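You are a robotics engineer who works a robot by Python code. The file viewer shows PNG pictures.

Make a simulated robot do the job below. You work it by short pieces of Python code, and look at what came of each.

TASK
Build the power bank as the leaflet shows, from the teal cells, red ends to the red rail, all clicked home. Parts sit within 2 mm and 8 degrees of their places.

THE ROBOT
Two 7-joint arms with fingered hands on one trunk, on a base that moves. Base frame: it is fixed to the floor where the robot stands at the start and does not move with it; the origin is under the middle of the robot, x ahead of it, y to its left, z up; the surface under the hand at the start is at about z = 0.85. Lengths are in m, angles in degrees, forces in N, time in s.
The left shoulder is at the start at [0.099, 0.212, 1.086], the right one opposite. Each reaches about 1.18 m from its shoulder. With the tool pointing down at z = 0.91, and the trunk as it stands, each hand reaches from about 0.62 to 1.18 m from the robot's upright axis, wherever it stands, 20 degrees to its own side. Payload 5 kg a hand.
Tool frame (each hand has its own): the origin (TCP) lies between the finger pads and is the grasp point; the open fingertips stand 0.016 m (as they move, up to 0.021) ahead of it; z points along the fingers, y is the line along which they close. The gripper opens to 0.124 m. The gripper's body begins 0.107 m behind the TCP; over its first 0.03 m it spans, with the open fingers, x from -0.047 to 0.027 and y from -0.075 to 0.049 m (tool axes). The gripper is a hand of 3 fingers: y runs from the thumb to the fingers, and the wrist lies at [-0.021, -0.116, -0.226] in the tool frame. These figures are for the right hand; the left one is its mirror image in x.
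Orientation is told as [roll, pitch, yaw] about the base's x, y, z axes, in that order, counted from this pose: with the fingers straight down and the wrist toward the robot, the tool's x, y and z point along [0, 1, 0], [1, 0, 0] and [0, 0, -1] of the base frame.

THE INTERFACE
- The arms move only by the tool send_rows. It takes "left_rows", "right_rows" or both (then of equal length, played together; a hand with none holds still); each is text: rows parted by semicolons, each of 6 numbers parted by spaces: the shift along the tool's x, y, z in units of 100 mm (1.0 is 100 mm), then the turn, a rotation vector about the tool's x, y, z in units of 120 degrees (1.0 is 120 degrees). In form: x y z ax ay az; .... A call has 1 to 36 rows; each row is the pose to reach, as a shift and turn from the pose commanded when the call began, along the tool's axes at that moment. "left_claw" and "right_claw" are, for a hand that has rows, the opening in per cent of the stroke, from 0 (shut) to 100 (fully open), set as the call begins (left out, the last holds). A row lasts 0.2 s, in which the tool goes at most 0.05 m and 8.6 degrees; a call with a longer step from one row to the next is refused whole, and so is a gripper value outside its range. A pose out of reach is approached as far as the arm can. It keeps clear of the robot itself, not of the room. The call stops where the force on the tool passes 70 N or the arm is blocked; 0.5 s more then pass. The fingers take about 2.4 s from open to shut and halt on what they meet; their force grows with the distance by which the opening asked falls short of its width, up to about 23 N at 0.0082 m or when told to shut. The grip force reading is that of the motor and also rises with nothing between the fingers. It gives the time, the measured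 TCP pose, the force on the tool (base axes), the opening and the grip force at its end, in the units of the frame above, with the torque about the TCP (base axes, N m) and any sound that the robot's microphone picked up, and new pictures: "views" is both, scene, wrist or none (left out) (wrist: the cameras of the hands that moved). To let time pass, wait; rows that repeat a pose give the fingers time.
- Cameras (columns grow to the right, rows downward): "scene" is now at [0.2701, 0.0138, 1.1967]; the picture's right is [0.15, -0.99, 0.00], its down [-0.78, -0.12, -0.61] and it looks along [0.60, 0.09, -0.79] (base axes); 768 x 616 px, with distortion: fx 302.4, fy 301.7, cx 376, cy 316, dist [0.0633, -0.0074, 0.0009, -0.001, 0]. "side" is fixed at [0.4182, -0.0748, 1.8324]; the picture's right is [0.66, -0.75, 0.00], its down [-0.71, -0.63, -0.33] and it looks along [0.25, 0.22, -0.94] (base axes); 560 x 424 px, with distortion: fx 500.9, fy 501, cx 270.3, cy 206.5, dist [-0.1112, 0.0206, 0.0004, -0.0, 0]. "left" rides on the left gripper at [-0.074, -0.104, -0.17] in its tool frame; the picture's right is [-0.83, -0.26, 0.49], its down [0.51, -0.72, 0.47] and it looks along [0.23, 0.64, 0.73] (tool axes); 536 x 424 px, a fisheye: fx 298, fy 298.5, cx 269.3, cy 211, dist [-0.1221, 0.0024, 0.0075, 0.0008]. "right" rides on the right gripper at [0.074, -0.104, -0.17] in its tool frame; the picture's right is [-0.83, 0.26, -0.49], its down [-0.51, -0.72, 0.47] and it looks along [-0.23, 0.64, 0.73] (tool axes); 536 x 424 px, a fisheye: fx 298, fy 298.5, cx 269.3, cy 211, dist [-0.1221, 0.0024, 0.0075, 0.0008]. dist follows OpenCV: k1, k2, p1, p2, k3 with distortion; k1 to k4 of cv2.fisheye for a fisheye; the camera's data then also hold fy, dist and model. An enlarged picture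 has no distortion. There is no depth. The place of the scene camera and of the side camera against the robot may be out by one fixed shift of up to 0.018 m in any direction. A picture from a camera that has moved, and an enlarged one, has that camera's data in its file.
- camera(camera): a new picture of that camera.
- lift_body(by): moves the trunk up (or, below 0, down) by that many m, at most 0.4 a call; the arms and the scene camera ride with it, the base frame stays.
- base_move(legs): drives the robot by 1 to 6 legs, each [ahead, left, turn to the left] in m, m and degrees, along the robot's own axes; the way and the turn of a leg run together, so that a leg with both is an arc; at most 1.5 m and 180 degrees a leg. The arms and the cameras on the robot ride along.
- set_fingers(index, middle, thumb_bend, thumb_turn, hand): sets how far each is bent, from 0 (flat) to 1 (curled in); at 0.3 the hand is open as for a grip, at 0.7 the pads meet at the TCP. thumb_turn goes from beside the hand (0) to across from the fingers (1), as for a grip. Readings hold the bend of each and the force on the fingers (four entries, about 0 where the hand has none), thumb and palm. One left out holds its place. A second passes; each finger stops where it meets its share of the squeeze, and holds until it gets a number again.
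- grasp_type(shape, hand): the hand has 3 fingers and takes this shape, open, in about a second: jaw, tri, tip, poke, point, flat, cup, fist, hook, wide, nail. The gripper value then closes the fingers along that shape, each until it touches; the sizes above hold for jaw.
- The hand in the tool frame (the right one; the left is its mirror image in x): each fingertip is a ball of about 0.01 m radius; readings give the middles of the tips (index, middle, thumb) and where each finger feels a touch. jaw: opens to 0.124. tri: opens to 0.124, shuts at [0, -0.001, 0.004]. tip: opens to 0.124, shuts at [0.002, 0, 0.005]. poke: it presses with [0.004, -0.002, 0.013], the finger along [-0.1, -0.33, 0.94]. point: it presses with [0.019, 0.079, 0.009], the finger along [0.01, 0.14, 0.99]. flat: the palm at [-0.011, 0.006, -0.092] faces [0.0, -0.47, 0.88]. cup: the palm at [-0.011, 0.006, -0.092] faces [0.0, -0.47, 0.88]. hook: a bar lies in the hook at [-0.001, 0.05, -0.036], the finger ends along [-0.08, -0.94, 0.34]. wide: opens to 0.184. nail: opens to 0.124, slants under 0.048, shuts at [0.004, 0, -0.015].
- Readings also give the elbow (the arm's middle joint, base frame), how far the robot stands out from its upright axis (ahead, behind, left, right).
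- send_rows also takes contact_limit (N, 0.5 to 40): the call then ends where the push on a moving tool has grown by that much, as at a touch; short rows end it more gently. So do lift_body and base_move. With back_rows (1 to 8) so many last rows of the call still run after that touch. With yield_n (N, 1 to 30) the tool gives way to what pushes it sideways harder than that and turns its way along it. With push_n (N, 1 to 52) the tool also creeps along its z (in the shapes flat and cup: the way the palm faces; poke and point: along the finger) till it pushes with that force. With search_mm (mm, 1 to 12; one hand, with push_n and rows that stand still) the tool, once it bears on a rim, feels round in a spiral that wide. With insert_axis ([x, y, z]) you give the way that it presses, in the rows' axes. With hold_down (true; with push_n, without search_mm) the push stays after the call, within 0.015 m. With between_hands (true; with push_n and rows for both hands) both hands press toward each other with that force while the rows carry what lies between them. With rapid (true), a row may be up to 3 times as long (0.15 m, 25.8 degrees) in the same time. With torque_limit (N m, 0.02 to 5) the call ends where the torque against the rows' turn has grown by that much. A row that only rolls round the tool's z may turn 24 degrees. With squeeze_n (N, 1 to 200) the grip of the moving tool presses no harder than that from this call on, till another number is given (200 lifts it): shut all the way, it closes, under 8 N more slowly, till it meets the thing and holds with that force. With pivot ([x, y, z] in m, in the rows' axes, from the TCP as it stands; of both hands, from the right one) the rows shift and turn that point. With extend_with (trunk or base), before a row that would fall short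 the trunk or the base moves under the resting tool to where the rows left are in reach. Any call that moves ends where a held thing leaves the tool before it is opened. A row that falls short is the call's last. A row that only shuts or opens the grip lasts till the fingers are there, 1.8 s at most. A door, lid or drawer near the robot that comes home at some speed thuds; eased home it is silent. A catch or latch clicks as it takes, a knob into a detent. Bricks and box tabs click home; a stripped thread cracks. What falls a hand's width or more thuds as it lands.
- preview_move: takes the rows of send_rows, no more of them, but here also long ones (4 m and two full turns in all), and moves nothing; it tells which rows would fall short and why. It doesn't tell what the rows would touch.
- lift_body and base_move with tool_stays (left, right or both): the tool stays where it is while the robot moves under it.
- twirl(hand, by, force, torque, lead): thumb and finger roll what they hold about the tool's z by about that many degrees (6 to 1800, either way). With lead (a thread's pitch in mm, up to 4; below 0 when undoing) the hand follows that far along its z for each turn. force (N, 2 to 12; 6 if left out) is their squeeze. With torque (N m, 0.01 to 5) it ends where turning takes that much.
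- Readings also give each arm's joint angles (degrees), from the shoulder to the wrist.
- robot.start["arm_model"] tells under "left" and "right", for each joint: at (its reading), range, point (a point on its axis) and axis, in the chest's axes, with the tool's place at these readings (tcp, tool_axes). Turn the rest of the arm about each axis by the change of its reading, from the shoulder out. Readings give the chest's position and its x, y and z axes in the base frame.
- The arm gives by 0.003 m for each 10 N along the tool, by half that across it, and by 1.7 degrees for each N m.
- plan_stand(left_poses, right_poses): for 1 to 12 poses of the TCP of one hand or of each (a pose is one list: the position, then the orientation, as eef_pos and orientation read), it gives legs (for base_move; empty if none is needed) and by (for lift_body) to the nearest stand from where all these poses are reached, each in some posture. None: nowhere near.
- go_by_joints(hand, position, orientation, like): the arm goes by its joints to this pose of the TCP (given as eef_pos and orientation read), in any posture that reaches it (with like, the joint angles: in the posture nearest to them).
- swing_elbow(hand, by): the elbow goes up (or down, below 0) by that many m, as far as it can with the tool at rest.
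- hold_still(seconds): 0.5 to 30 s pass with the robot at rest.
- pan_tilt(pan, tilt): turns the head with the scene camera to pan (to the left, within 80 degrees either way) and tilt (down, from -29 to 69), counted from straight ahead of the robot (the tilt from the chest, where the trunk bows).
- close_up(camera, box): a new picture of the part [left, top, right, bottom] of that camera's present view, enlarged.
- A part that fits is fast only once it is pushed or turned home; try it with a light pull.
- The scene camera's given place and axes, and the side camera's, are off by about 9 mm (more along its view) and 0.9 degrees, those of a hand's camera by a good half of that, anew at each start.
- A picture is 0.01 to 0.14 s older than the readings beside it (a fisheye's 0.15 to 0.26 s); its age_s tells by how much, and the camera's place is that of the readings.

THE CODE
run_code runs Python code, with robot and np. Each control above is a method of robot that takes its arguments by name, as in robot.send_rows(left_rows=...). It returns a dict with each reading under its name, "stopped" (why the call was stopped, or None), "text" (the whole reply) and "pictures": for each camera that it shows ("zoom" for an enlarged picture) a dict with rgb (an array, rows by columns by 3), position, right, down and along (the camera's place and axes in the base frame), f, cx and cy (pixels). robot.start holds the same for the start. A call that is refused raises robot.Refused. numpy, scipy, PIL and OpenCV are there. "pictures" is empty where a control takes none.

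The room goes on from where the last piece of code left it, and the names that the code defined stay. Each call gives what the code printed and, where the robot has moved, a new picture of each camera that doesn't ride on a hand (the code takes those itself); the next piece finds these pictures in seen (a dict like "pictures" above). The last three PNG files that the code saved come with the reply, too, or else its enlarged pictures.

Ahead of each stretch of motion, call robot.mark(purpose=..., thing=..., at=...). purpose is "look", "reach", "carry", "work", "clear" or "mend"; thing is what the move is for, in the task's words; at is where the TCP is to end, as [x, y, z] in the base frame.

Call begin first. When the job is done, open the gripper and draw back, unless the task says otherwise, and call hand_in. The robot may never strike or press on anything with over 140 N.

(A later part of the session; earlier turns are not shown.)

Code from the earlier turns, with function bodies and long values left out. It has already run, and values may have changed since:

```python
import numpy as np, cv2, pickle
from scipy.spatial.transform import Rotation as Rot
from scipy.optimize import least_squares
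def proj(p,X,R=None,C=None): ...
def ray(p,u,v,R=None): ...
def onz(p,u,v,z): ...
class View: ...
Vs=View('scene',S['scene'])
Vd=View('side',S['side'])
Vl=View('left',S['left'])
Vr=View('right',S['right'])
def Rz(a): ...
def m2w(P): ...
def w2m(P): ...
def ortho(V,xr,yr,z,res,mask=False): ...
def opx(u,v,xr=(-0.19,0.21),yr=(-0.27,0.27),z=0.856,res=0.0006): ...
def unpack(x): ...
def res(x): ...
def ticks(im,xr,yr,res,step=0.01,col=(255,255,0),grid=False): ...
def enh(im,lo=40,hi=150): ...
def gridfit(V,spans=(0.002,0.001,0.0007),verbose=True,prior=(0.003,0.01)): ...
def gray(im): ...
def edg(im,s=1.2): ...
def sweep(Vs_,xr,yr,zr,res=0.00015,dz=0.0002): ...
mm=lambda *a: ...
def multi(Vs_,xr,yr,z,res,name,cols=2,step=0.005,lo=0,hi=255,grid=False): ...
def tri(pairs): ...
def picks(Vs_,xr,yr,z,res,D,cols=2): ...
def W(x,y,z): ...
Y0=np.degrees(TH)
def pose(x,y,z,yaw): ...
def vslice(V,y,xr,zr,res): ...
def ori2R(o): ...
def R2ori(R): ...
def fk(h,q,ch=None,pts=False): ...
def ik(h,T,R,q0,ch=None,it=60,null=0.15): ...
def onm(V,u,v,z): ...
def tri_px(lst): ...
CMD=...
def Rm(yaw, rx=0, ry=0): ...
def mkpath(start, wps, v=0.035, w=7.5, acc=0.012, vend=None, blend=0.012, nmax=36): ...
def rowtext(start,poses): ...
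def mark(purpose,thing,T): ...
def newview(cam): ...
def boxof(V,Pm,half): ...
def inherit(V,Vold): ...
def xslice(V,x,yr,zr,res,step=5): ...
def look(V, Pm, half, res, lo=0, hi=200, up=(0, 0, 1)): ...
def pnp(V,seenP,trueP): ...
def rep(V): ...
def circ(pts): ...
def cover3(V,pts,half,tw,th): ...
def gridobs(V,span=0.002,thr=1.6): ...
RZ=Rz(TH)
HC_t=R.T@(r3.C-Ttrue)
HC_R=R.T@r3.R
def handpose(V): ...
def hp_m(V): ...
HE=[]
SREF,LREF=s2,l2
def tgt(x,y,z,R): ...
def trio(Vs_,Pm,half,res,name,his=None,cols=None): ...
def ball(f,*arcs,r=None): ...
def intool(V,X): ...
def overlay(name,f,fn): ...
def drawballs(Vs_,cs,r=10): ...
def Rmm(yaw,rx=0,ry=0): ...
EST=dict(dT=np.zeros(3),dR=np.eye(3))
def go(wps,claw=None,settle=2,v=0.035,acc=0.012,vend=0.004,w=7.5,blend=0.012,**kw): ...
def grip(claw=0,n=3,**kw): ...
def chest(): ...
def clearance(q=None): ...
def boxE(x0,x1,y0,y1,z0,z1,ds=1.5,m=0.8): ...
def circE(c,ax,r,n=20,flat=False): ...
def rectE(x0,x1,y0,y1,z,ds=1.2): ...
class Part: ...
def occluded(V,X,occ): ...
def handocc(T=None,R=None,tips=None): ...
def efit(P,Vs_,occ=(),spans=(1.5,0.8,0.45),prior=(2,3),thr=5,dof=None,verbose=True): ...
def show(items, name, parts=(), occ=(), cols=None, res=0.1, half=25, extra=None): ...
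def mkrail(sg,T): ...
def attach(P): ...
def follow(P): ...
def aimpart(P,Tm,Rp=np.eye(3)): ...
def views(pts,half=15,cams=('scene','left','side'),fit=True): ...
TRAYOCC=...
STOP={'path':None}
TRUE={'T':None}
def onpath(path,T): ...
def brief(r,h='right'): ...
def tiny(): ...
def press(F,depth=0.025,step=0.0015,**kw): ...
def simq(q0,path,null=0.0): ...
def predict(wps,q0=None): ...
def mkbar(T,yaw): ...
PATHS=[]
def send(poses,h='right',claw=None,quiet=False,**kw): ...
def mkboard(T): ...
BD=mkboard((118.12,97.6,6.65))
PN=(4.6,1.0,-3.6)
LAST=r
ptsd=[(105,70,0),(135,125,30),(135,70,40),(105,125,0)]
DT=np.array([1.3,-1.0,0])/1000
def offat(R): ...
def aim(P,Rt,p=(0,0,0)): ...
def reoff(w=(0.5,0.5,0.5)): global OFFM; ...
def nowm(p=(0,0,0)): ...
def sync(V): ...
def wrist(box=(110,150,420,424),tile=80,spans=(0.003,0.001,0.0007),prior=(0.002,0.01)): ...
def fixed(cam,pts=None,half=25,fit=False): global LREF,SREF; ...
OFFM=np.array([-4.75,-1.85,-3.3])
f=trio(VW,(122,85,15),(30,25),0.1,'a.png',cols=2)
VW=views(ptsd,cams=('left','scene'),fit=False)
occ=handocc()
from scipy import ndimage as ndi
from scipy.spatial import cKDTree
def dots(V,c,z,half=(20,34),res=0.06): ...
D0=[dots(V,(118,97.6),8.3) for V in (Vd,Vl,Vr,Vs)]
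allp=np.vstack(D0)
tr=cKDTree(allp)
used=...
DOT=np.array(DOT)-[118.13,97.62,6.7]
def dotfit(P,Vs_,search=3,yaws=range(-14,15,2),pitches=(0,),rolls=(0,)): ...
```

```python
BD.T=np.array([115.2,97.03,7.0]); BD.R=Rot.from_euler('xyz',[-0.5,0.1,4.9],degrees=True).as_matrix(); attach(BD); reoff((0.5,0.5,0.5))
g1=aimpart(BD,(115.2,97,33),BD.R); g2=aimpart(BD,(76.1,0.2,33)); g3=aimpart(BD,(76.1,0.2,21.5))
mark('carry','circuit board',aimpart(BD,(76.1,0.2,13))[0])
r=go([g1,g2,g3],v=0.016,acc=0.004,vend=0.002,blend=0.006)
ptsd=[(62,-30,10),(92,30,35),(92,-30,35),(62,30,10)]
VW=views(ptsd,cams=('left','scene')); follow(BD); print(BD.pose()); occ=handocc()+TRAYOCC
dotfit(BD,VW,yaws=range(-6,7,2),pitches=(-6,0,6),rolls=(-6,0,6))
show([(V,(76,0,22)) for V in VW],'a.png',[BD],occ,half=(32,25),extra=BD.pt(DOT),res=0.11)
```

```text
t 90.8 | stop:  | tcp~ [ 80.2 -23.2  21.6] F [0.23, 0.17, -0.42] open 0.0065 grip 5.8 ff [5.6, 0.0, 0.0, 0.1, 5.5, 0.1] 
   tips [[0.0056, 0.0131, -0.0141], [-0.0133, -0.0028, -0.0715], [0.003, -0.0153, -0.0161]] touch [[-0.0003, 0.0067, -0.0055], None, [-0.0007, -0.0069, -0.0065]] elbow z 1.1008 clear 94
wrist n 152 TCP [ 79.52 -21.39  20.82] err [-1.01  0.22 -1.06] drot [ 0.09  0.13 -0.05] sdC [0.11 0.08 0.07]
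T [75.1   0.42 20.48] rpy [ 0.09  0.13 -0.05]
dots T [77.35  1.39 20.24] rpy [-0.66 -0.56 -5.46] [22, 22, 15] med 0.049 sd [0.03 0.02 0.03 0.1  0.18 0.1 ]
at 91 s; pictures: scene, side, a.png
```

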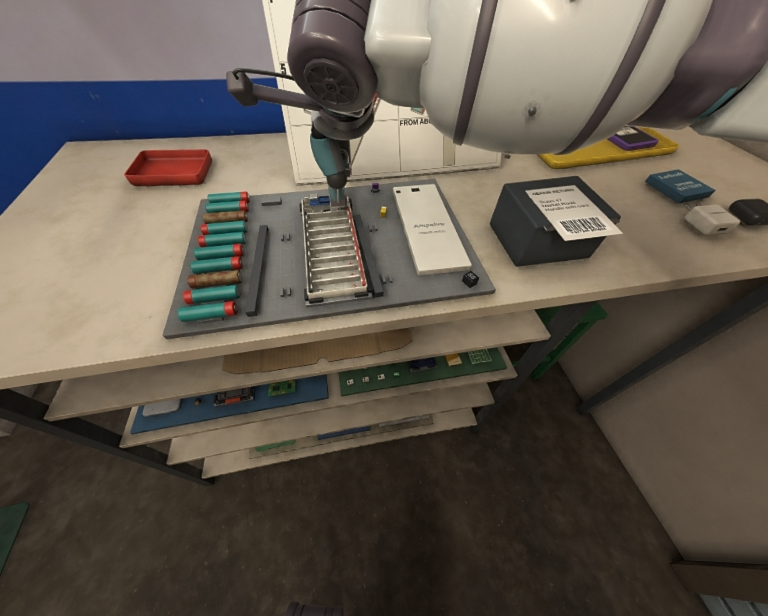

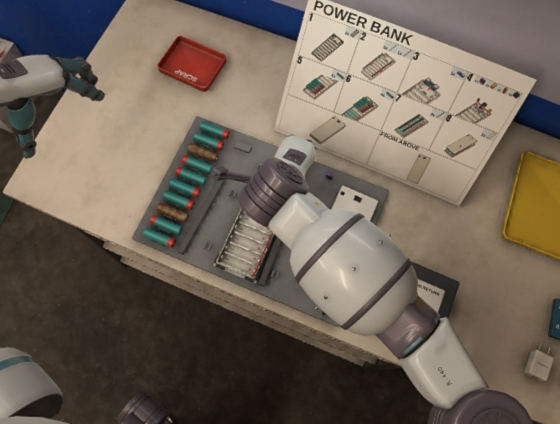

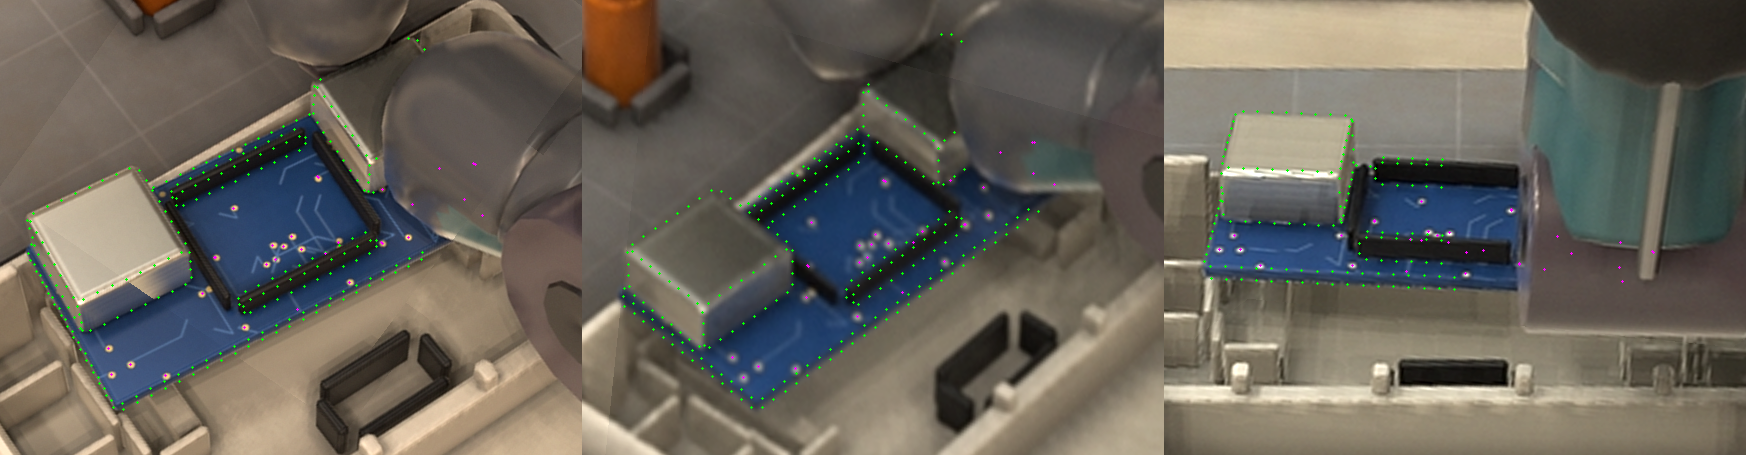

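```python
attach(BD); reoff((0.5,0.5,0.5))
r=go([aimpart(BD,(76.1,0.2,20.5)),aimpart(BD,(76.1,0.2,16.2))],v=0.002,acc=0.001,vend=0.001,w=1.5,blend=0)
VW=views(ptsd,cams=('left','scene')); follow(BD); print(BD.pose()); occ=handocc()+TRAYOCC
dotfit(BD,VW,yaws=range(-4,5,2))
show([(V,(76,0,18)) for V in VW],'a.png',[BD],occ,half=(32,25),extra=BD.pt(DOT),res=0.11)
```

```text
t 92.7 | stop:  | tcp~ [ 80.7 -24.3  16.5] F [0.1, 0.33, 0.25] open 0.0065 grip 5.9 ff [5.5, 0.0, 0.1, 0.0, 5.5, 0.0] 
   tips [[0.0056, 0.0131, -0.0141], [-0.0133, -0.0028, -0.0715], [0.003, -0.0153, -0.0161]] touch [[-0.0005, 0.0057, -0.0058], None, [-0.0004, -0.0067, -0.0063]] elbow z 1.0896 clear 87
wrist n 142 TCP [ 80.63 -22.85  16.33] err [ 0.2  -0.58 -0.14] drot [ 0.12 -0.05 -0.13] sdC [0.07 0.07 0.05]
T [76.35 -0.37 16.1 ] rpy [ 0.12 -0.05 -0.13]
dots T [76.47 -0.68 14.85] rpy [-2.61 -0.37 -0.19] [22, 20, 18] med 0.045 sd [0.03 0.02 0.03 0.1  0.18 0.09]
at 93 s; pictures: scene, side, a.png
```

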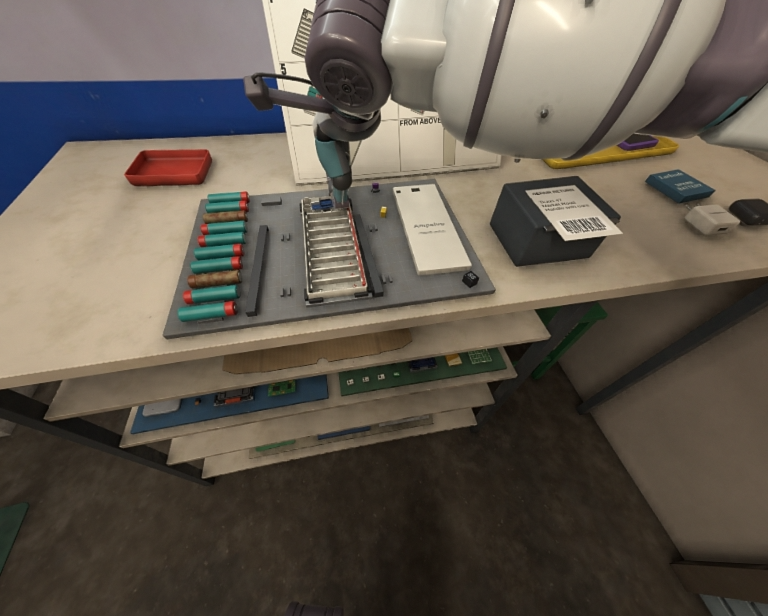

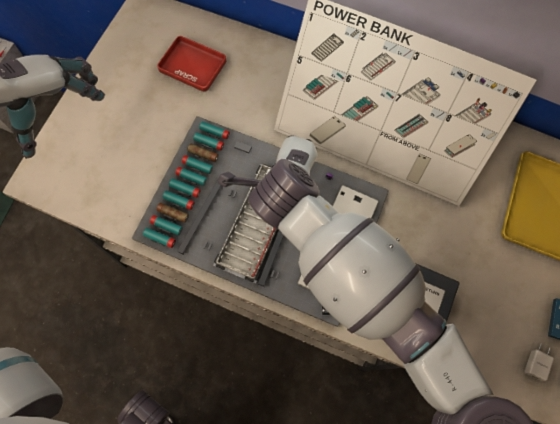

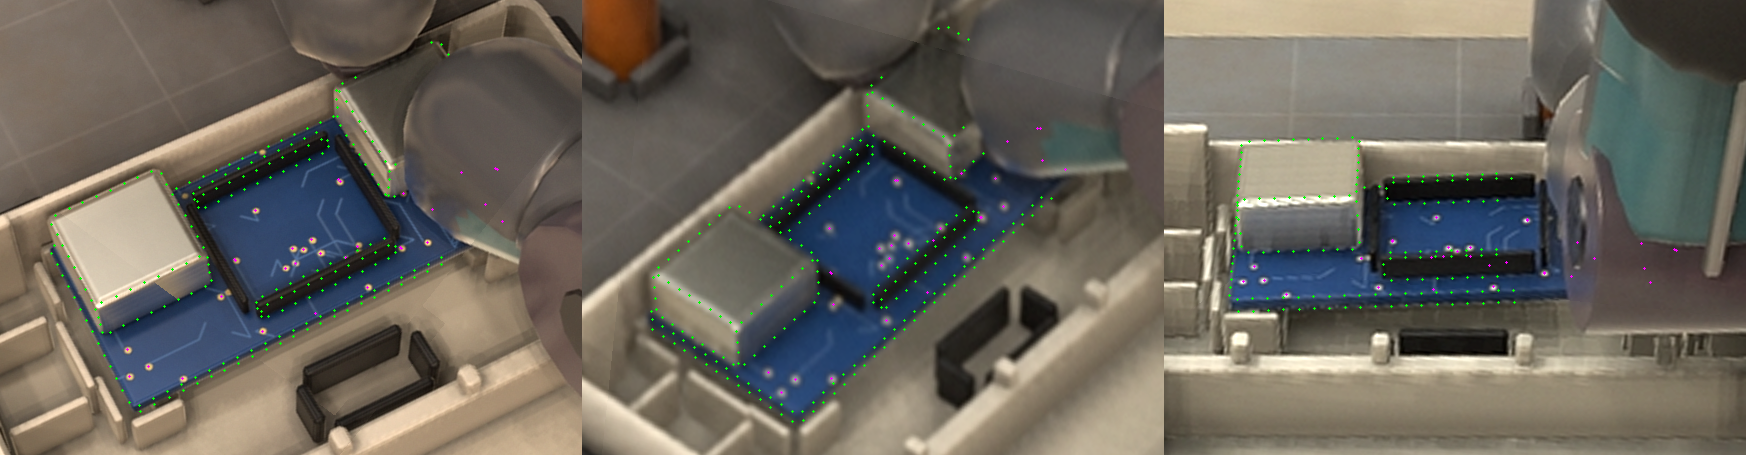

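```python
attach(BD); reoff((0.7,0.7,0.7))
Rp=Rot.from_euler('xy',[-2.6,-0.2],degrees=True).as_matrix()
r=go([aimpart(BD,(76.15,0.25,14.8),Rp),aimpart(BD,(76.15,0.25,13.3),Rp)],v=0.0008,acc=0.001,vend=0.001,w=1.5,blend=0,contact_limit=3)
VW=views(ptsd,cams=('left','scene')); follow(BD); print(BD.pose()); occ=handocc()+TRAYOCC
dotfit(BD,VW,yaws=range(-4,5,2),rolls=(-3,0,3))
show([(V,(76,0,17)) for V in VW],'a.png',[BD],occ,half=(32,25),extra=BD.pt(DOT),res=0.11)
```

```text
t 94.1 | stop:  | tcp~ [ 81.2 -24.1  15.3] F [-0.09, 0.71, 1.4] open 0.0066 grip 6.3 ff [7.8, 0.0, 0.0, 0.0, 5.9, 0.0] 
   tips [[0.0056, 0.0131, -0.0141], [-0.0133, -0.0028, -0.0715], [0.003, -0.0153, -0.0161]] touch [[0.0034, 0.0059, -0.0057], None, [-0.0006, -0.0072, -0.0056]] elbow z 1.0908 clear 86
wrist n 142 TCP [ 80.2  -22.09  15.33] err [-0.19 -0.18  0.56] drot [ 0.02 -0.21 -0.18] sdC [0.07 0.07 0.05]
T [76.03  0.08 13.85] rpy [-2.58 -0.41 -0.18]
dots T [76.14  0.12 13.89] rpy [-2.29 -1.2  -0.34] [22, 20, 17] med 0.039 sd [0.03 0.02 0.03 0.09 0.19 0.09]
at 94 s; pictures: scene, side, a.png
```

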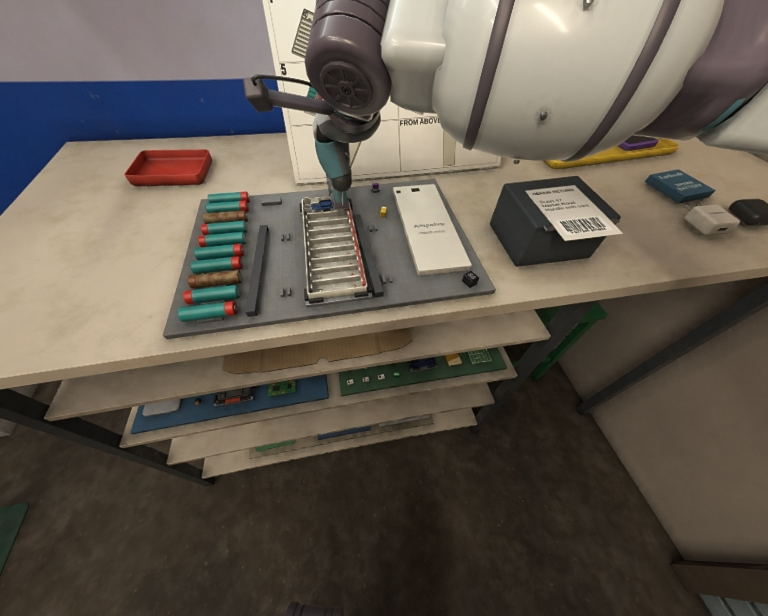

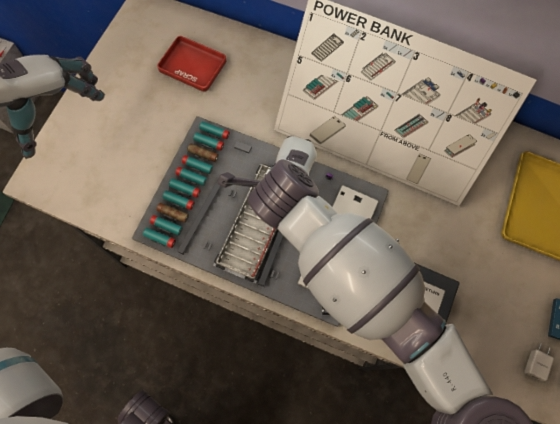

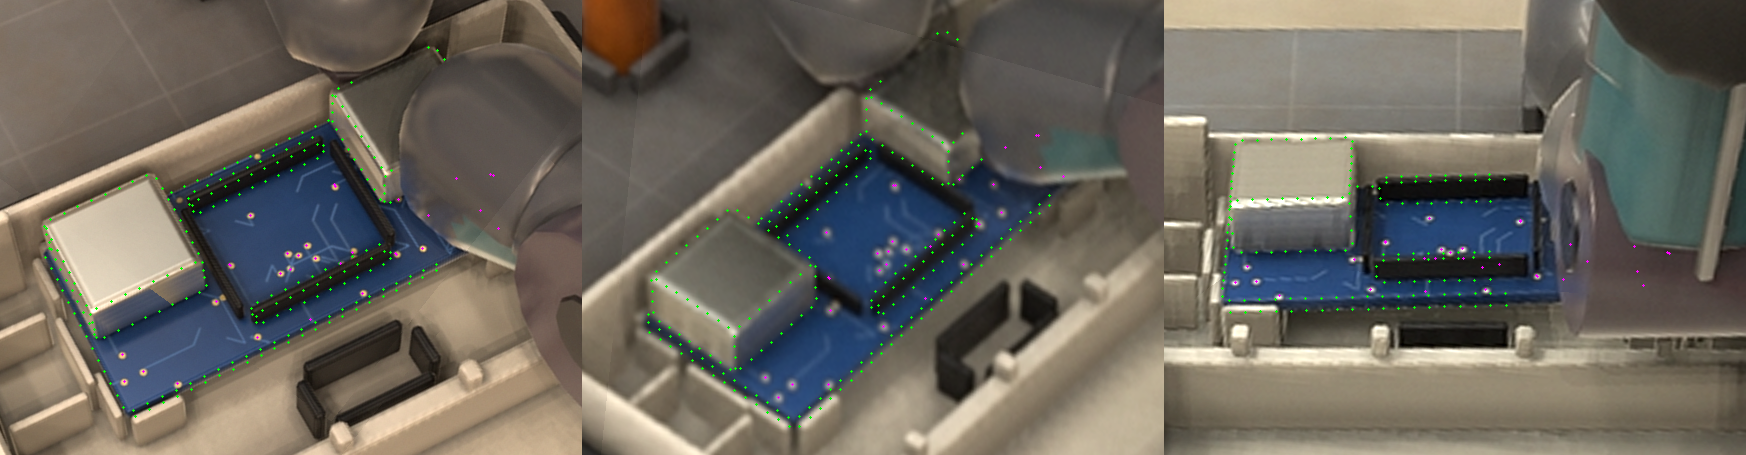

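```python
r=grip(9,2)
T,R=CMD['right']
mark('clear','circuit board',T+[0,0,0.006])
r=go([(T+[0,0,0.006],R)],v=0.003,acc=0.002,vend=0.002)
VW=views(ptsd,cams=('left','scene')); occ=handocc()+TRAYOCC
BD.T[2]=11.5; dotfit(BD,VW,yaws=range(-4,5,2),rolls=(-3,0,3))
show([(V,(76,0,15)) for V in VW],'a.png',[BD],occ,half=(32,25),extra=BD.pt(DOT),res=0.11)
```

```text
t 95.4 | stop:  | tcp~ [ 81.1 -24.2  15.2] F [-0.18, -0.16, 2.02] open 0.0101 grip 0.1 ff [1.7, 0.0, 0.0, 0.1, 0.0, 0.0] 
   tips [[0.0062, 0.0152, -0.0144], [-0.0133, -0.0028, -0.0715], [0.0026, -0.0168, -0.0166]] touch [[0.0109, 0.01, -0.0053], None, None] elbow z 1.0908 clear 86
t 96.7 | stop:  | tcp~ [ 79.3 -24.6  21.7] F [-0.18, -0.27, -0.5] open 0.0118 grip 0.0 ff [0.0, 0.0, 0.1, 0.0, 0.0, 0.0] 
   tips [[0.0049, 0.0158, -0.0139], [-0.0128, -0.0038, -0.0588], [0.0026, -0.0168, -0.0166]] touch None elbow z 1.0983 clear 92
wrist n 144 TCP [ 79.64 -22.22  20.92] err [-0.75 -0.32  0.15] drot [ 0.   -0.15 -0.2 ] sdC [0.08 0.07 0.05]
dots T [76.42 -0.14 12.36] rpy [-0.06  0.16 -0.36] [24, 22, 18] med 0.043 sd [0.02 0.02 0.03 0.08 0.17 0.08]
at 97 s; pictures: scene, side, a.png
```

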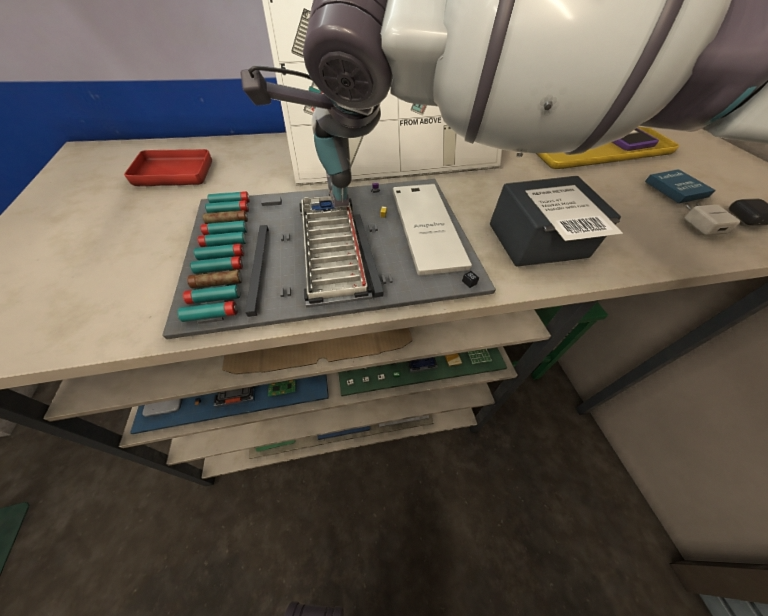

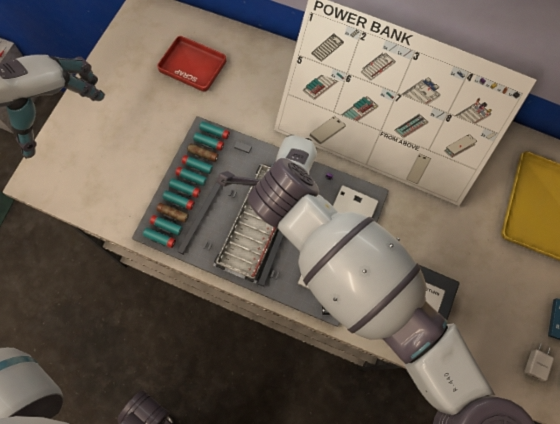

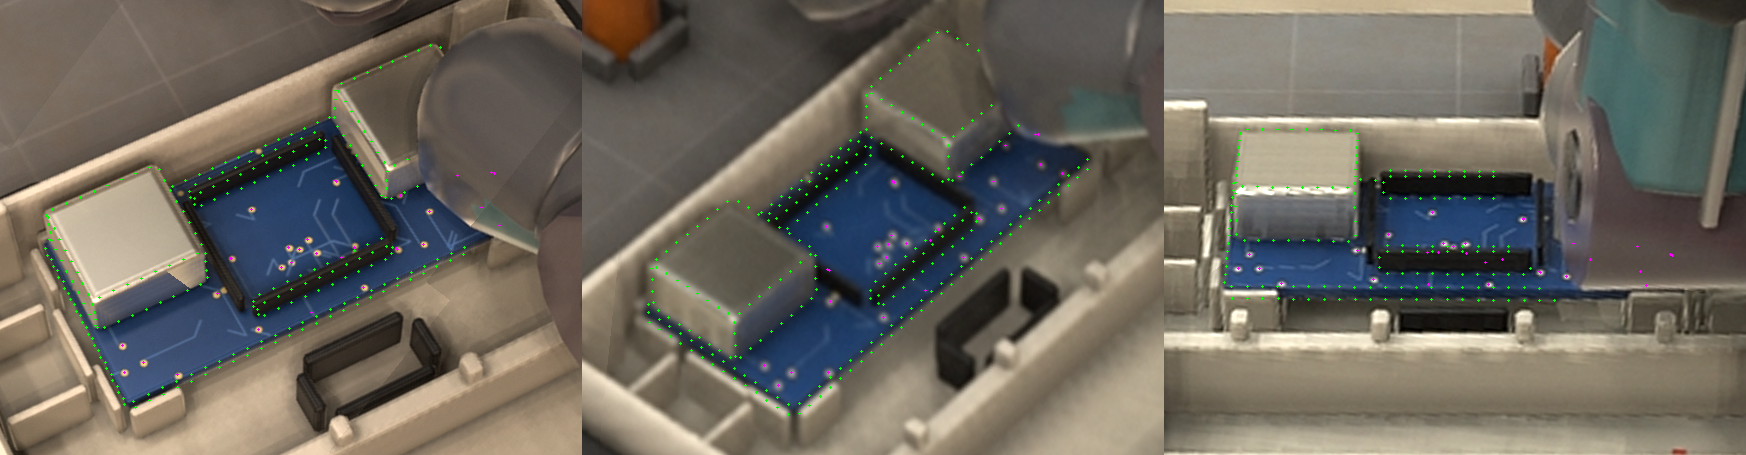

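```python
PN=(4.0,-0.5,-5.9)      # where the nails' edges touch
PB=(4.0,-0.3,-4.9)      # their underside
reoff((0.4,0.4,0.5))
mark('work','circuit board',aim((77.5,0.2,19.5),Rmm(90,2),PB)[0])
wp=[aim((78,-6,33),Rmm(45),PB),aim((77.5,0.2,30),Rmm(90,2),PB),aim((77.5,0.2,24),Rmm(90,2),PB)]
predict(wp)
T,R=CMD['right']
r=go([(T+[0,0,0.004],R)]+wp,claw=20,v=0.012,acc=0.004,vend=0.002,blend=0.003)
VW=views(ptsd,cams=('left','scene')); print(nowm(PB)[0])
show([(V,(76,0,22)) for V in VW],'a.png',[],occ,half=(36,25),res=0.12)
```

```text
pred q [119.  15. -77.  80. 109. -72. -48.] elbow z 1.036 min clear 56 min margin 38 err 0.0000
t 100.6 | stop:  | tcp~ [82.1 -0.5 18.4] F [-0.17, -0.19, 0.2] open 0.0245 grip 0.0 ff [0.0, 0.0, 0.0, 0.0, 0.0, 0.1] 
   tips [[0.0049, 0.0231, -0.0138], [-0.013, -0.0043, -0.0571], [0.003, -0.0232, -0.0158]] touch None elbow z 1.0325 clear 51
wrist n 159 TCP [82.04  1.8  18.83] err [ 0.54  1.13 -0.28] drot [ 0.27 -0.18 -0.23] sdC [0.11 0.09 0.09]
[78.0222  1.3228 23.7044]
at 101 s; pictures: scene, side, a.png
```

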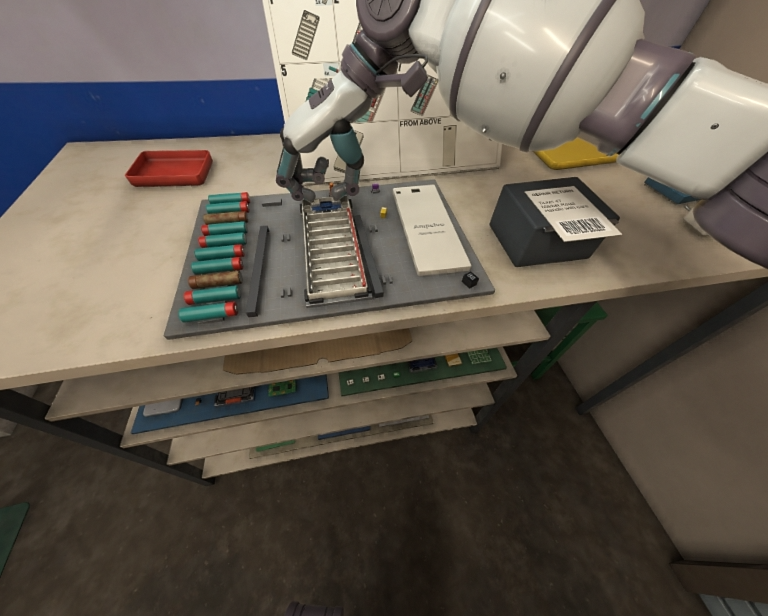

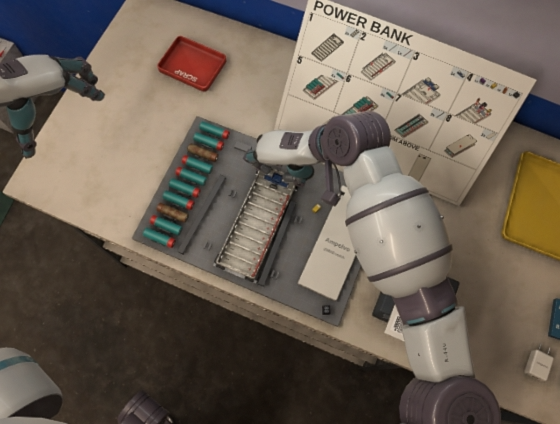

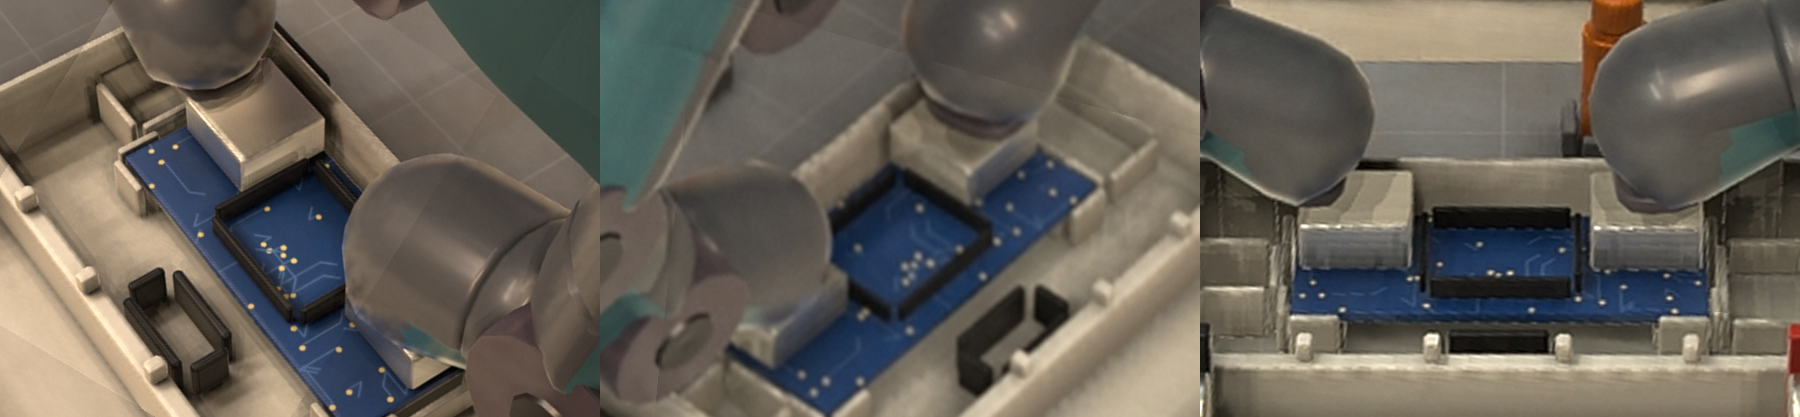

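```python
r=press(16,depth=0.016)
VW=views(ptsd,cams=('left','scene')); print(nowm(PB)[0]); occ=handocc()+TRAYOCC
dotfit(BD,VW,yaws=range(-2,3,2)); tiny()
```

```text
t 103.4 | stop: stopped in row 11 (right hand): the force on the tool changed by as much as was asked; the commanded pose now lies on the row's line, as far along as  | tcp~ [82.3  1.4 14.8] F [0.0, 0.4, 4.9] open 0.0245 grip 0.0 ff [0.2, 0.1, 0.1, 0.0, 5.0, 0.0] 
   tips [[0.0055, 0.0217, -0.0148], [-0.013, -0.0043, -0.0571], [0.003, -0.0232, -0.0158]] touch [None, None, [0.0012, -0.0235, -0.0055]] elbow z 1.0289 clear 50
   >> ['heard: snap']
wrist n 154 TCP [82.5   2.07 14.5 ] err [ 1.    1.4  -0.27] drot [ 0.06 -0.18 -0.27] sdC [0.09 0.08 0.06]
[78.4808  1.6146 19.3762]
dots T [75.78 -0.89 12.67] rpy [-0.54  0.39 -0.42] [25, 1, 1] med 0.035 sd [0.03 0.03 0.06 0.13 0.45 0.09]
at 103 s; pictures: scene, side
```

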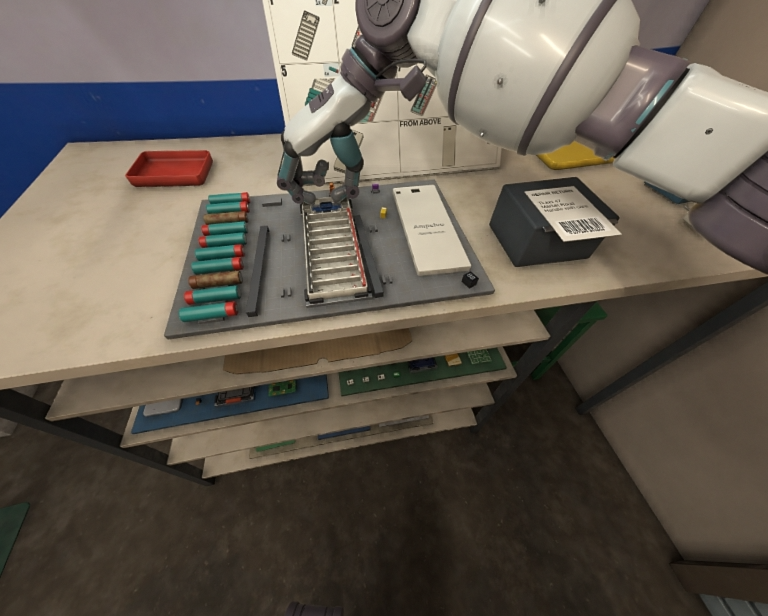

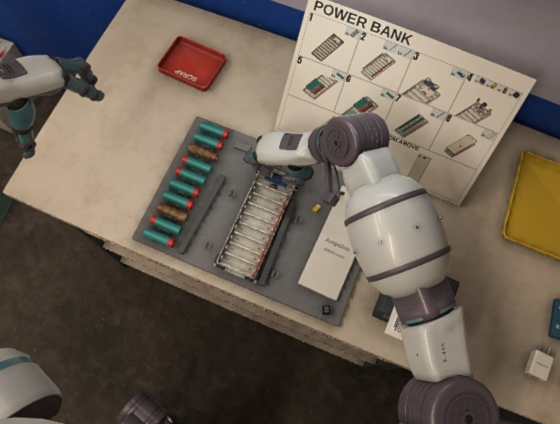

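```python
BD.T=np.array([76.1,0.2,11.0]); BD.R=np.eye(3); dotfit(BD,VW,yaws=(0,))
def pocket(c,ix,iy,t,z0,z1): return Part([(ix,ix+t,-iy+0.6,iy-0.6,z0,z1),(-ix-t,-ix,-iy+0.6,iy-0.6,z0,z1),(-ix+0.6,ix-0.6,iy,iy+t,z0,z1),(-ix+0.6,ix-0.6,-iy-t,-iy,z0,z1)],T=c)
SK=pocket((57.7,0.2,0),3.0,6.4,1.1,8,13.6)
multi([VW[0],VW[1],Vd,Vl],(50,66),(-11,11),13.6,0.05,'a.png',cols=4,step=0.002)
FU=Part([(-2.4,2.4,-6,6,5,14.9)],T=(126.2,-95.85,0))
multi([Vs,Vd,Vl,Vr],(119,133),(-106,-86),14.8,0.05,'b.png',cols=4,step=0.002)
PN=(0.3,-0.5,-5.9); reoff((0.3,0.3,0))
g=aim((126.2,-95.85,19),Rmm(90,3),PN)
mark('reach','purple fuse',aim((126.2,-95.85,12.8),Rmm(90,3),PN)[0])
T,R=CMD['right']; wp=[(T+[0,0,0.018],R),aim((105,-75,38),Rmm(90,3),PN),aim((126.2,-95.85,32),Rmm(90,3),PN),g]
predict(wp)
r=go(wp,claw=9,v=0.02,acc=0.006,vend=0.002,blend=0.007)
V=wrist(); sync(V); print(nowm(PN)[0])
```

```text
dots T [76.37  0.02 11.18] rpy [ 0.11  0.14 -0.22] [25, 21, 23] med 0.039 sd [0.02 0.01 0.02 0.06 0.16 0.07]
pred q [118.  17. -75.  69. 112. -78. -60.] elbow z 1.033 min clear 49 min margin 37 err 0.0000
t 106.4 | stop:  | tcp~ [126.6 -95.1  11.7] F [0.41, 0.0, 0.48] open 0.0117 grip 0.1 ff [0.0, 0.0, 0.1, 0.0, 0.0, 0.0] 
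   tips [[0.0058, 0.0164, -0.0143], [-0.013, -0.0043, -0.0571], [0.0025, -0.0179, -0.0163]] touch None elbow z 1.0299 clear 43
wrist n 132 TCP [127.2  -93.16  10.99] err [ 0.7   1.88 -2.14] drot [ 0.1   0.08 -0.28] sdC [0.15 0.05 0.06]
[126.9033 -93.9784  16.854 ]
at 106 s; pictures: scene, side, a.png, b.png
```

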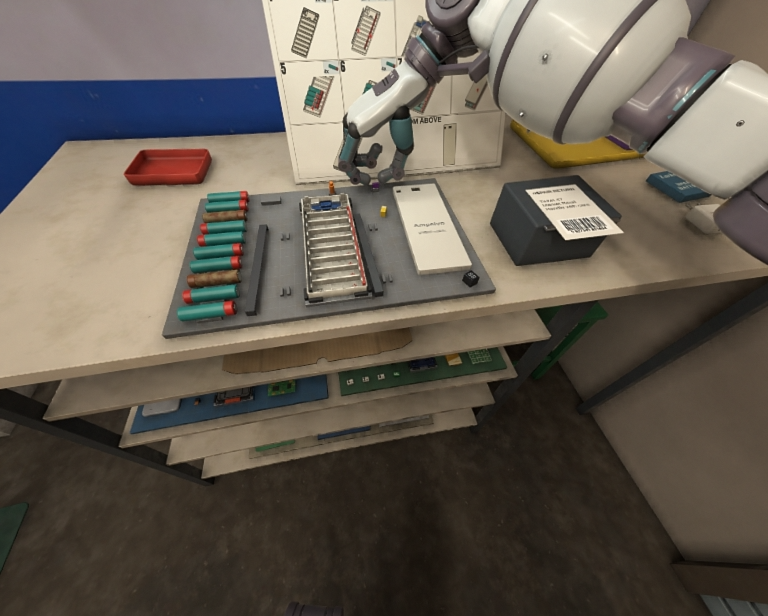

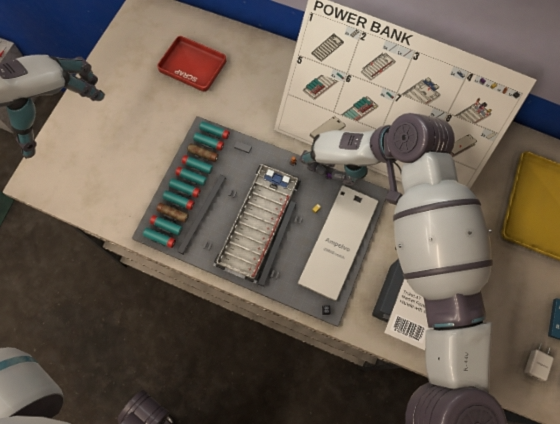

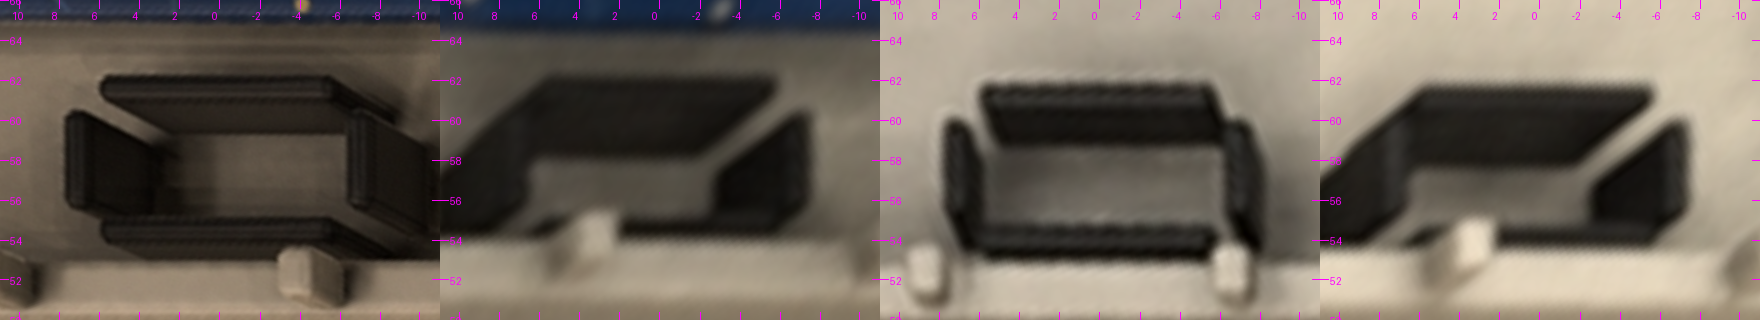

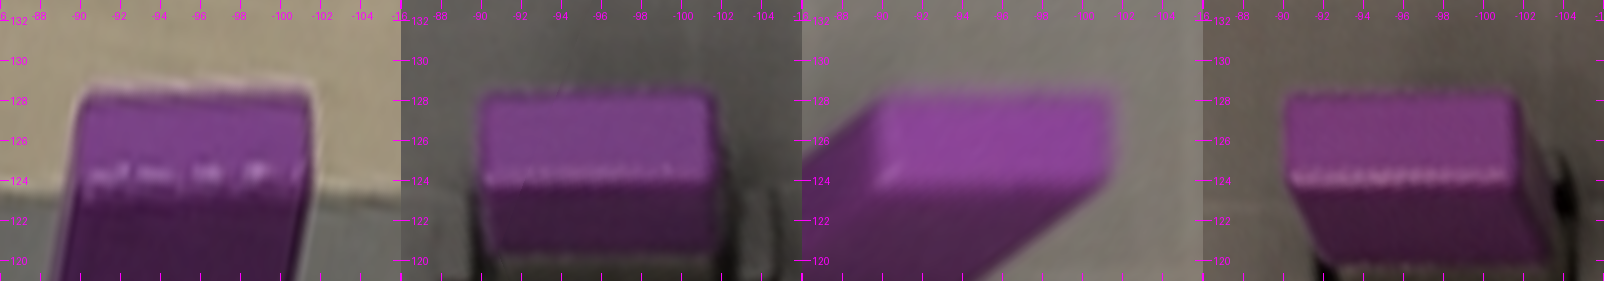

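```python
data=[(T,R,C-Rc@HC_R.T@HC_t,Rc@HC_R.T) for T,R,C,Rc,n in HE]+[(p['cmd'][0],p['cmd'][1],p['meas'][0],p['meas'][1]) for p in PATHS if p['meas'] is not None]
data.append((np.array([0.7328,-0.1272,1.1243]),ori2R([0,0,0]),)+handpose(Vr))
for T,R,Tt,Rt in data:
    print((w2m(T)*1000).round(0),'yaw %.0f'%(R2ori(R)[2]-Y0),(RZ.T@(Tt-T)*1000).round(2),np.degrees(Rot.from_matrix(RZ.T@Rt@R.T@RZ).as_rotvec()).round(2))
tiny()
```

```text
[-38.  75.  49.] yaw 90 [-5.31 -3.22  0.84] [-0.03  0.05 -0.03]
[-38.  76.  17.] yaw 90 [-6.03 -3.82  1.81] [-0.09 -0.23 -0.04]
[-38.  76.  17.] yaw 90 [-6.08 -3.54  0.84] [-0.34 -0.27  0.  ]
[-33.  39.  41.] yaw 90 [-6.19 -2.75  1.76] [-0.02  0.02  0.01]
[-33.  38.  38.] yaw 91 [-5.22 -2.45  1.18] [-0.07 -0.04  0.01]
[-34.  38.  31.] yaw 91 [-6.62 -2.78  5.06] [-0.13 -0.11 -0.06]
[-33.  38.  31.] yaw 90 [-6.04 -3.27  5.2 ] [-0.22 -0.15  0.04]
[-33.  39.  26.] yaw 91 [-5.96 -3.2   8.1 ] [-0.18 -0.04 -0.37]
[-33.  39.  26.] yaw 91 [-6.06 -3.24  8.2 ] [-0.13 -0.04 -0.38]
[-31.  30.  45.] yaw 90 [-5.93 -3.18  0.49] [ 0.14  0.02 -0.18]
[-33.  29.  37.] yaw 90 [-6.43 -3.24  2.94] [ 0.2  -0.06 -0.17]
[-33.  29.  37.] yaw 90 [-6.31 -2.63  1.12] [ 0.48 -0.41 -0.2 ]
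[-31.  29.  37.] yaw 90 [-6.49 -2.55  1.  ] [ 0.21 -0.02 -0.12]
[-44.  39.  29.] yaw 90 [-6.62 -3.7   0.26] [ 0.05  0.13 -0.01]
[-43.  39.  33.] yaw 90 [-6.22 -3.67  0.41] [0.05 0.12 0.  ]
[-43.  38.  35.] yaw 91 [-6.42 -3.8  -0.36] [-0.13  0.03 -0.29]
[-43.  39.  29.] yaw 90 [-6.47 -3.23 -0.75] [ 0.08 -0.16 -0.1 ]
[-43.  39.  31.] yaw 90 [-6.53 -3.29 -2.82] [ 0.04 -0.11 -0.1 ]
[-43.  39.  34.] yaw 90 [-6.19 -3.22 -5.24] [-0.03  0.02 -0.09]
[-27.  29.  42.] yaw 90 [-6.8  -2.99  0.28] [-0.1  -0.16  0.06]
[-27.  29.  38.] yaw 90 [-5.39 -2.21  0.74] [ 0.52 -0.3  -0.09]
[-38. -68.  29.] yaw 90 [-6.29 -2.57 -1.44] [-0.1  -0.19 -0.25]
[-39. -69.  27.] yaw 90 [-5.54 -2.03 -1.09] [-0.06 -0.17 -0.27]
[-39. -69.  27.] yaw 90 [-5.76 -2.61 -0.59] [ 0.02 -0.31 -0.32]
[-39. -69.  24.] yaw 90 [-5.74 -2.77 -1.49] [ 0.18 -0.03 -0.28]
[-33. -33.  49.] yaw 90 [-5.12 -1.57 -0.88] [ 0.4   0.   -0.45]
[-34. -34.  46.] yaw 90 [-5.53 -2.91 -1.41] [ 0.42 -0.11 -0.37]
[-34. -34.  32.] yaw 90 [-5.51 -3.6  -0.44] [ 0.22 -0.08 -0.12]
[-34. -34.  32.] yaw 90 [-5.17 -2.54 -2.94] [ 0.27 -0.35 -0.15]
[-34. -34.  46.] yaw 90 [-5.53 -2.91 -1.41] [ 0.42 -0.11 -0.37]
[-34. -34.  32.] yaw 90 [-5.51 -3.6  -0.44] [ 0.22 -0.08 -0.12]
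[-34. -34.  32.] yaw 90 [-5.17 -2.54 -2.94] [ 0.27 -0.35 -0.15]
[127.  78.  23.] yaw 0 [-5.53 -0.1  -3.73] [ 0.18 -0.06 -0.14]
[127.  76.  11.] yaw 0 [-5.68 -1.11 -2.66] [ 0.17 -0.13 -0.15]
[127.  76.  10.] yaw 0 [-5.58 -0.61 -2.69] [ 0.17 -0.12 -0.15]
[ 86. -21.  25.] yaw -5 [-6.51 -0.35 -3.82] [ 0.09  0.13 -0.05]
[ 87. -22.  20.] yaw 0 [-5.94 -1.13 -3.41] [ 0.12 -0.05 -0.13]
[ 86. -21.  18.] yaw 0 [-6.19 -1.14 -2.8 ] [ 0.02 -0.21 -0.18]
[ 86. -21.  24.] yaw 0 [-6.75 -1.28 -3.21] [ 0.   -0.15 -0.2 ]
[88.  4. 22.] yaw 90 [-6.05 -2.25 -3.65] [ 0.27 -0.18 -0.23]
[88.  4. 18.] yaw 90 [-5.59 -1.98 -3.37] [ 0.06 -0.18 -0.27]
[133. -92.  17.] yaw 90 [-5.59 -1.08 -5.53] [ 0.1   0.08 -0.28]
[ -13. -287.  263.] yaw -19 [-5.97 -1.01  1.32] [-0.14 -0.12 -0.1 ]
at 106 s; pictures: none, as the robot has not moved
```

```python
DT=np.array([0.55,-0.55,0])/1000
def posoff(T):
    m=w2m(T)*1000; return np.array([0,0.007*m[0]-0.004*m[1],0])
def offat(R,T=None): return RZ@(OFFM+posoff(CMD['right'][0] if T is None else T))/1000+R@DT
def aim(P,Rt,p=(0,0,0)):
    Rw=RZ@Rt; T=W(*P)-Rw@np.array(p)/1000; return (T-offat(Rw,T+RZ@np.array([0.006,0.002,0])),EST['dR'].T@Rw)
def reoff(w=(0.5,0.5,0.5)):
    global OFFM
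    OFFM=OFFM+RZ.T@(TRUE['T']-CMD['right'][0]-offat(CMD['right'][1]))*1000*np.array(w)
OFFM=np.array([-5.35,-1.95,-5.5]); reoff((0.4,0.6,1)); print(OFFM)
r=go([aim((126.2,-95.85,16.8),Rmm(90,3),PN),aim((126.2,-95.85,12.6),Rmm(90,3),PN)],v=0.0015,acc=0.001,vend=0.001,blend=0,contact_limit=2.5)
ptsf=[(120,-105,0),(132,-85,30)]
VW=views(ptsf,cams=('scene',),fit=True); print(nowm(PN)[0])
show([(V,(126,-96,14)) for V in VW],'a.png',[FU],[],half=(20,15),res=0.07)
```

```text
[-5.2267 -1.8759 -5.4988]
t 108.0 | stop:  | tcp~ [125.2 -96.9   6.6] F [-0.23, -0.07, -0.33] open 0.0117 grip 0.0 ff [0.0, 0.0, 0.0, 0.1, 0.0, 0.1] 
   tips [[0.0058, 0.0164, -0.0143], [-0.013, -0.0043, -0.0571], [0.0025, -0.0179, -0.0163]] touch None elbow z 1.024 clear 39
wrist n 127 TCP [125.66 -96.7    6.45] err [-0.84 -1.66 -0.28] drot [ 0.1   0.03 -0.3 ] sdC [0.15 0.05 0.05]
scene moved [ 1.53  0.29 -3.14] [-0.015  0.037  0.001] n 425
[125.3557 -97.5164  12.3194]
at 108 s; pictures: scene, side, a.png
```

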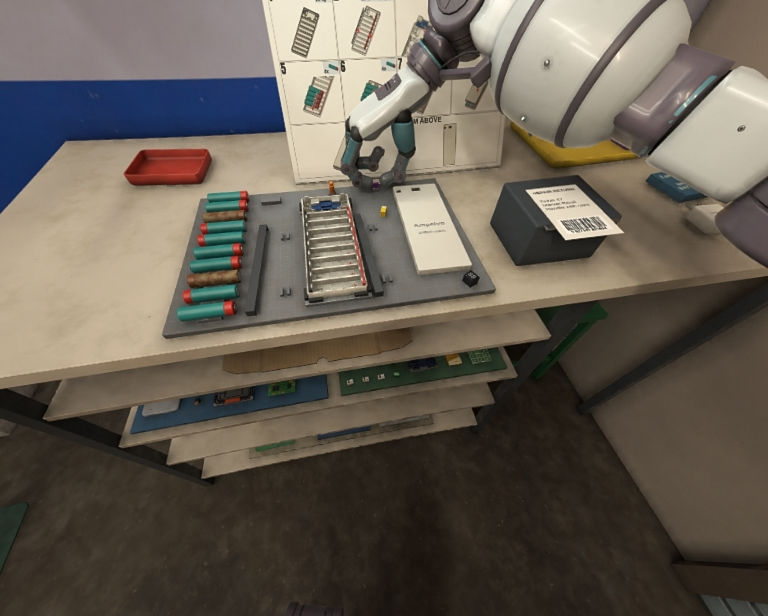

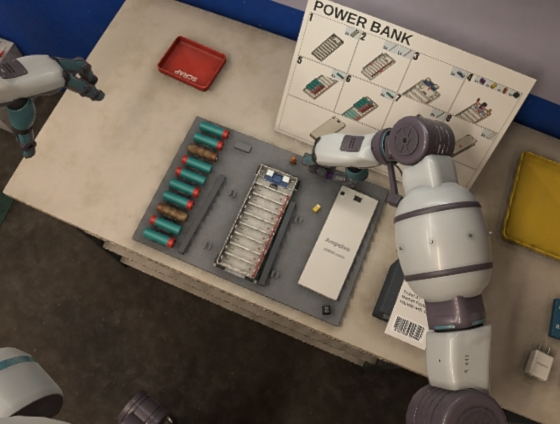

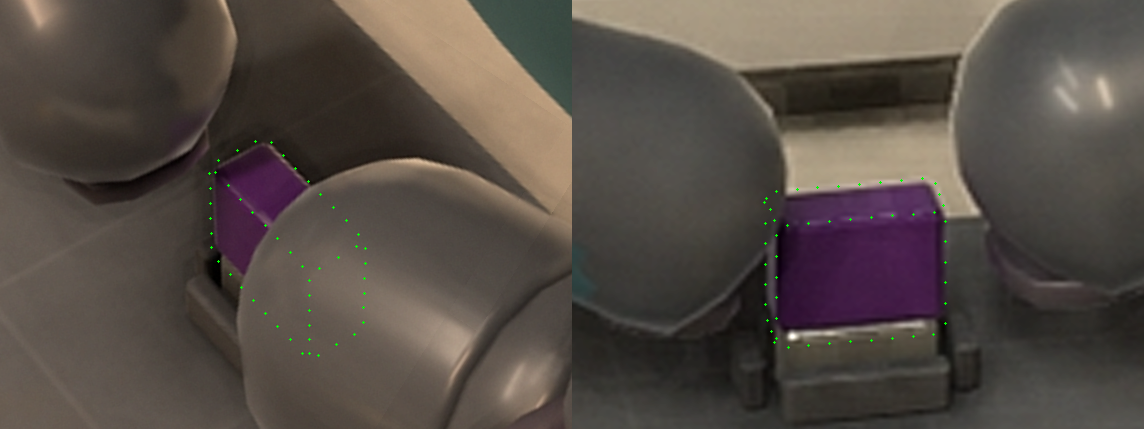

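```python
def nudge(d,rot=(0,0,0),p=(0,0,0),step=0.5,settle=2,**kw):
    # relative move in mat axes (mm), turn in degrees about tool point p
    T,R=CMD['right']; dR=RZ@Rot.from_rotvec(np.radians(rot)).as_matrix()@RZ.T; pw=R@np.array(p)/1000
    return go([(T+RZ@np.array(d)/1000+pw-dR@pw,dR@R)],v=step/1000,acc=step/1000,vend=step/1000,w=max(0.5,step*1.5),settle=settle,**kw)
reoff((0.5,0.5,0.5))
r=nudge((0.6,1.2,0.4),step=1)
V=wrist(); sync(V); print(nowm(PN)[0]); tiny()
```

```text
t 108.9 | stop:  | tcp~ [127.2 -96.3   6.2] F [-0.19, -0.25, -0.06] open 0.0117 grip 0.1 ff [0.0, 0.0, 0.1, 0.1, 0.1, 0.0] 
   tips [[0.0058, 0.0164, -0.0143], [-0.013, -0.0043, -0.0571], [0.0025, -0.0179, -0.0163]] touch None elbow z 1.0259 clear 39
wrist n 128 TCP [126.78 -95.51   6.46] err [ 0.1  -0.84 -0.53] drot [ 0.11  0.06 -0.28] sdC [0.13 0.05 0.05]
[126.4817 -96.3297  12.3243]
at 109 s; pictures: scene, side
```

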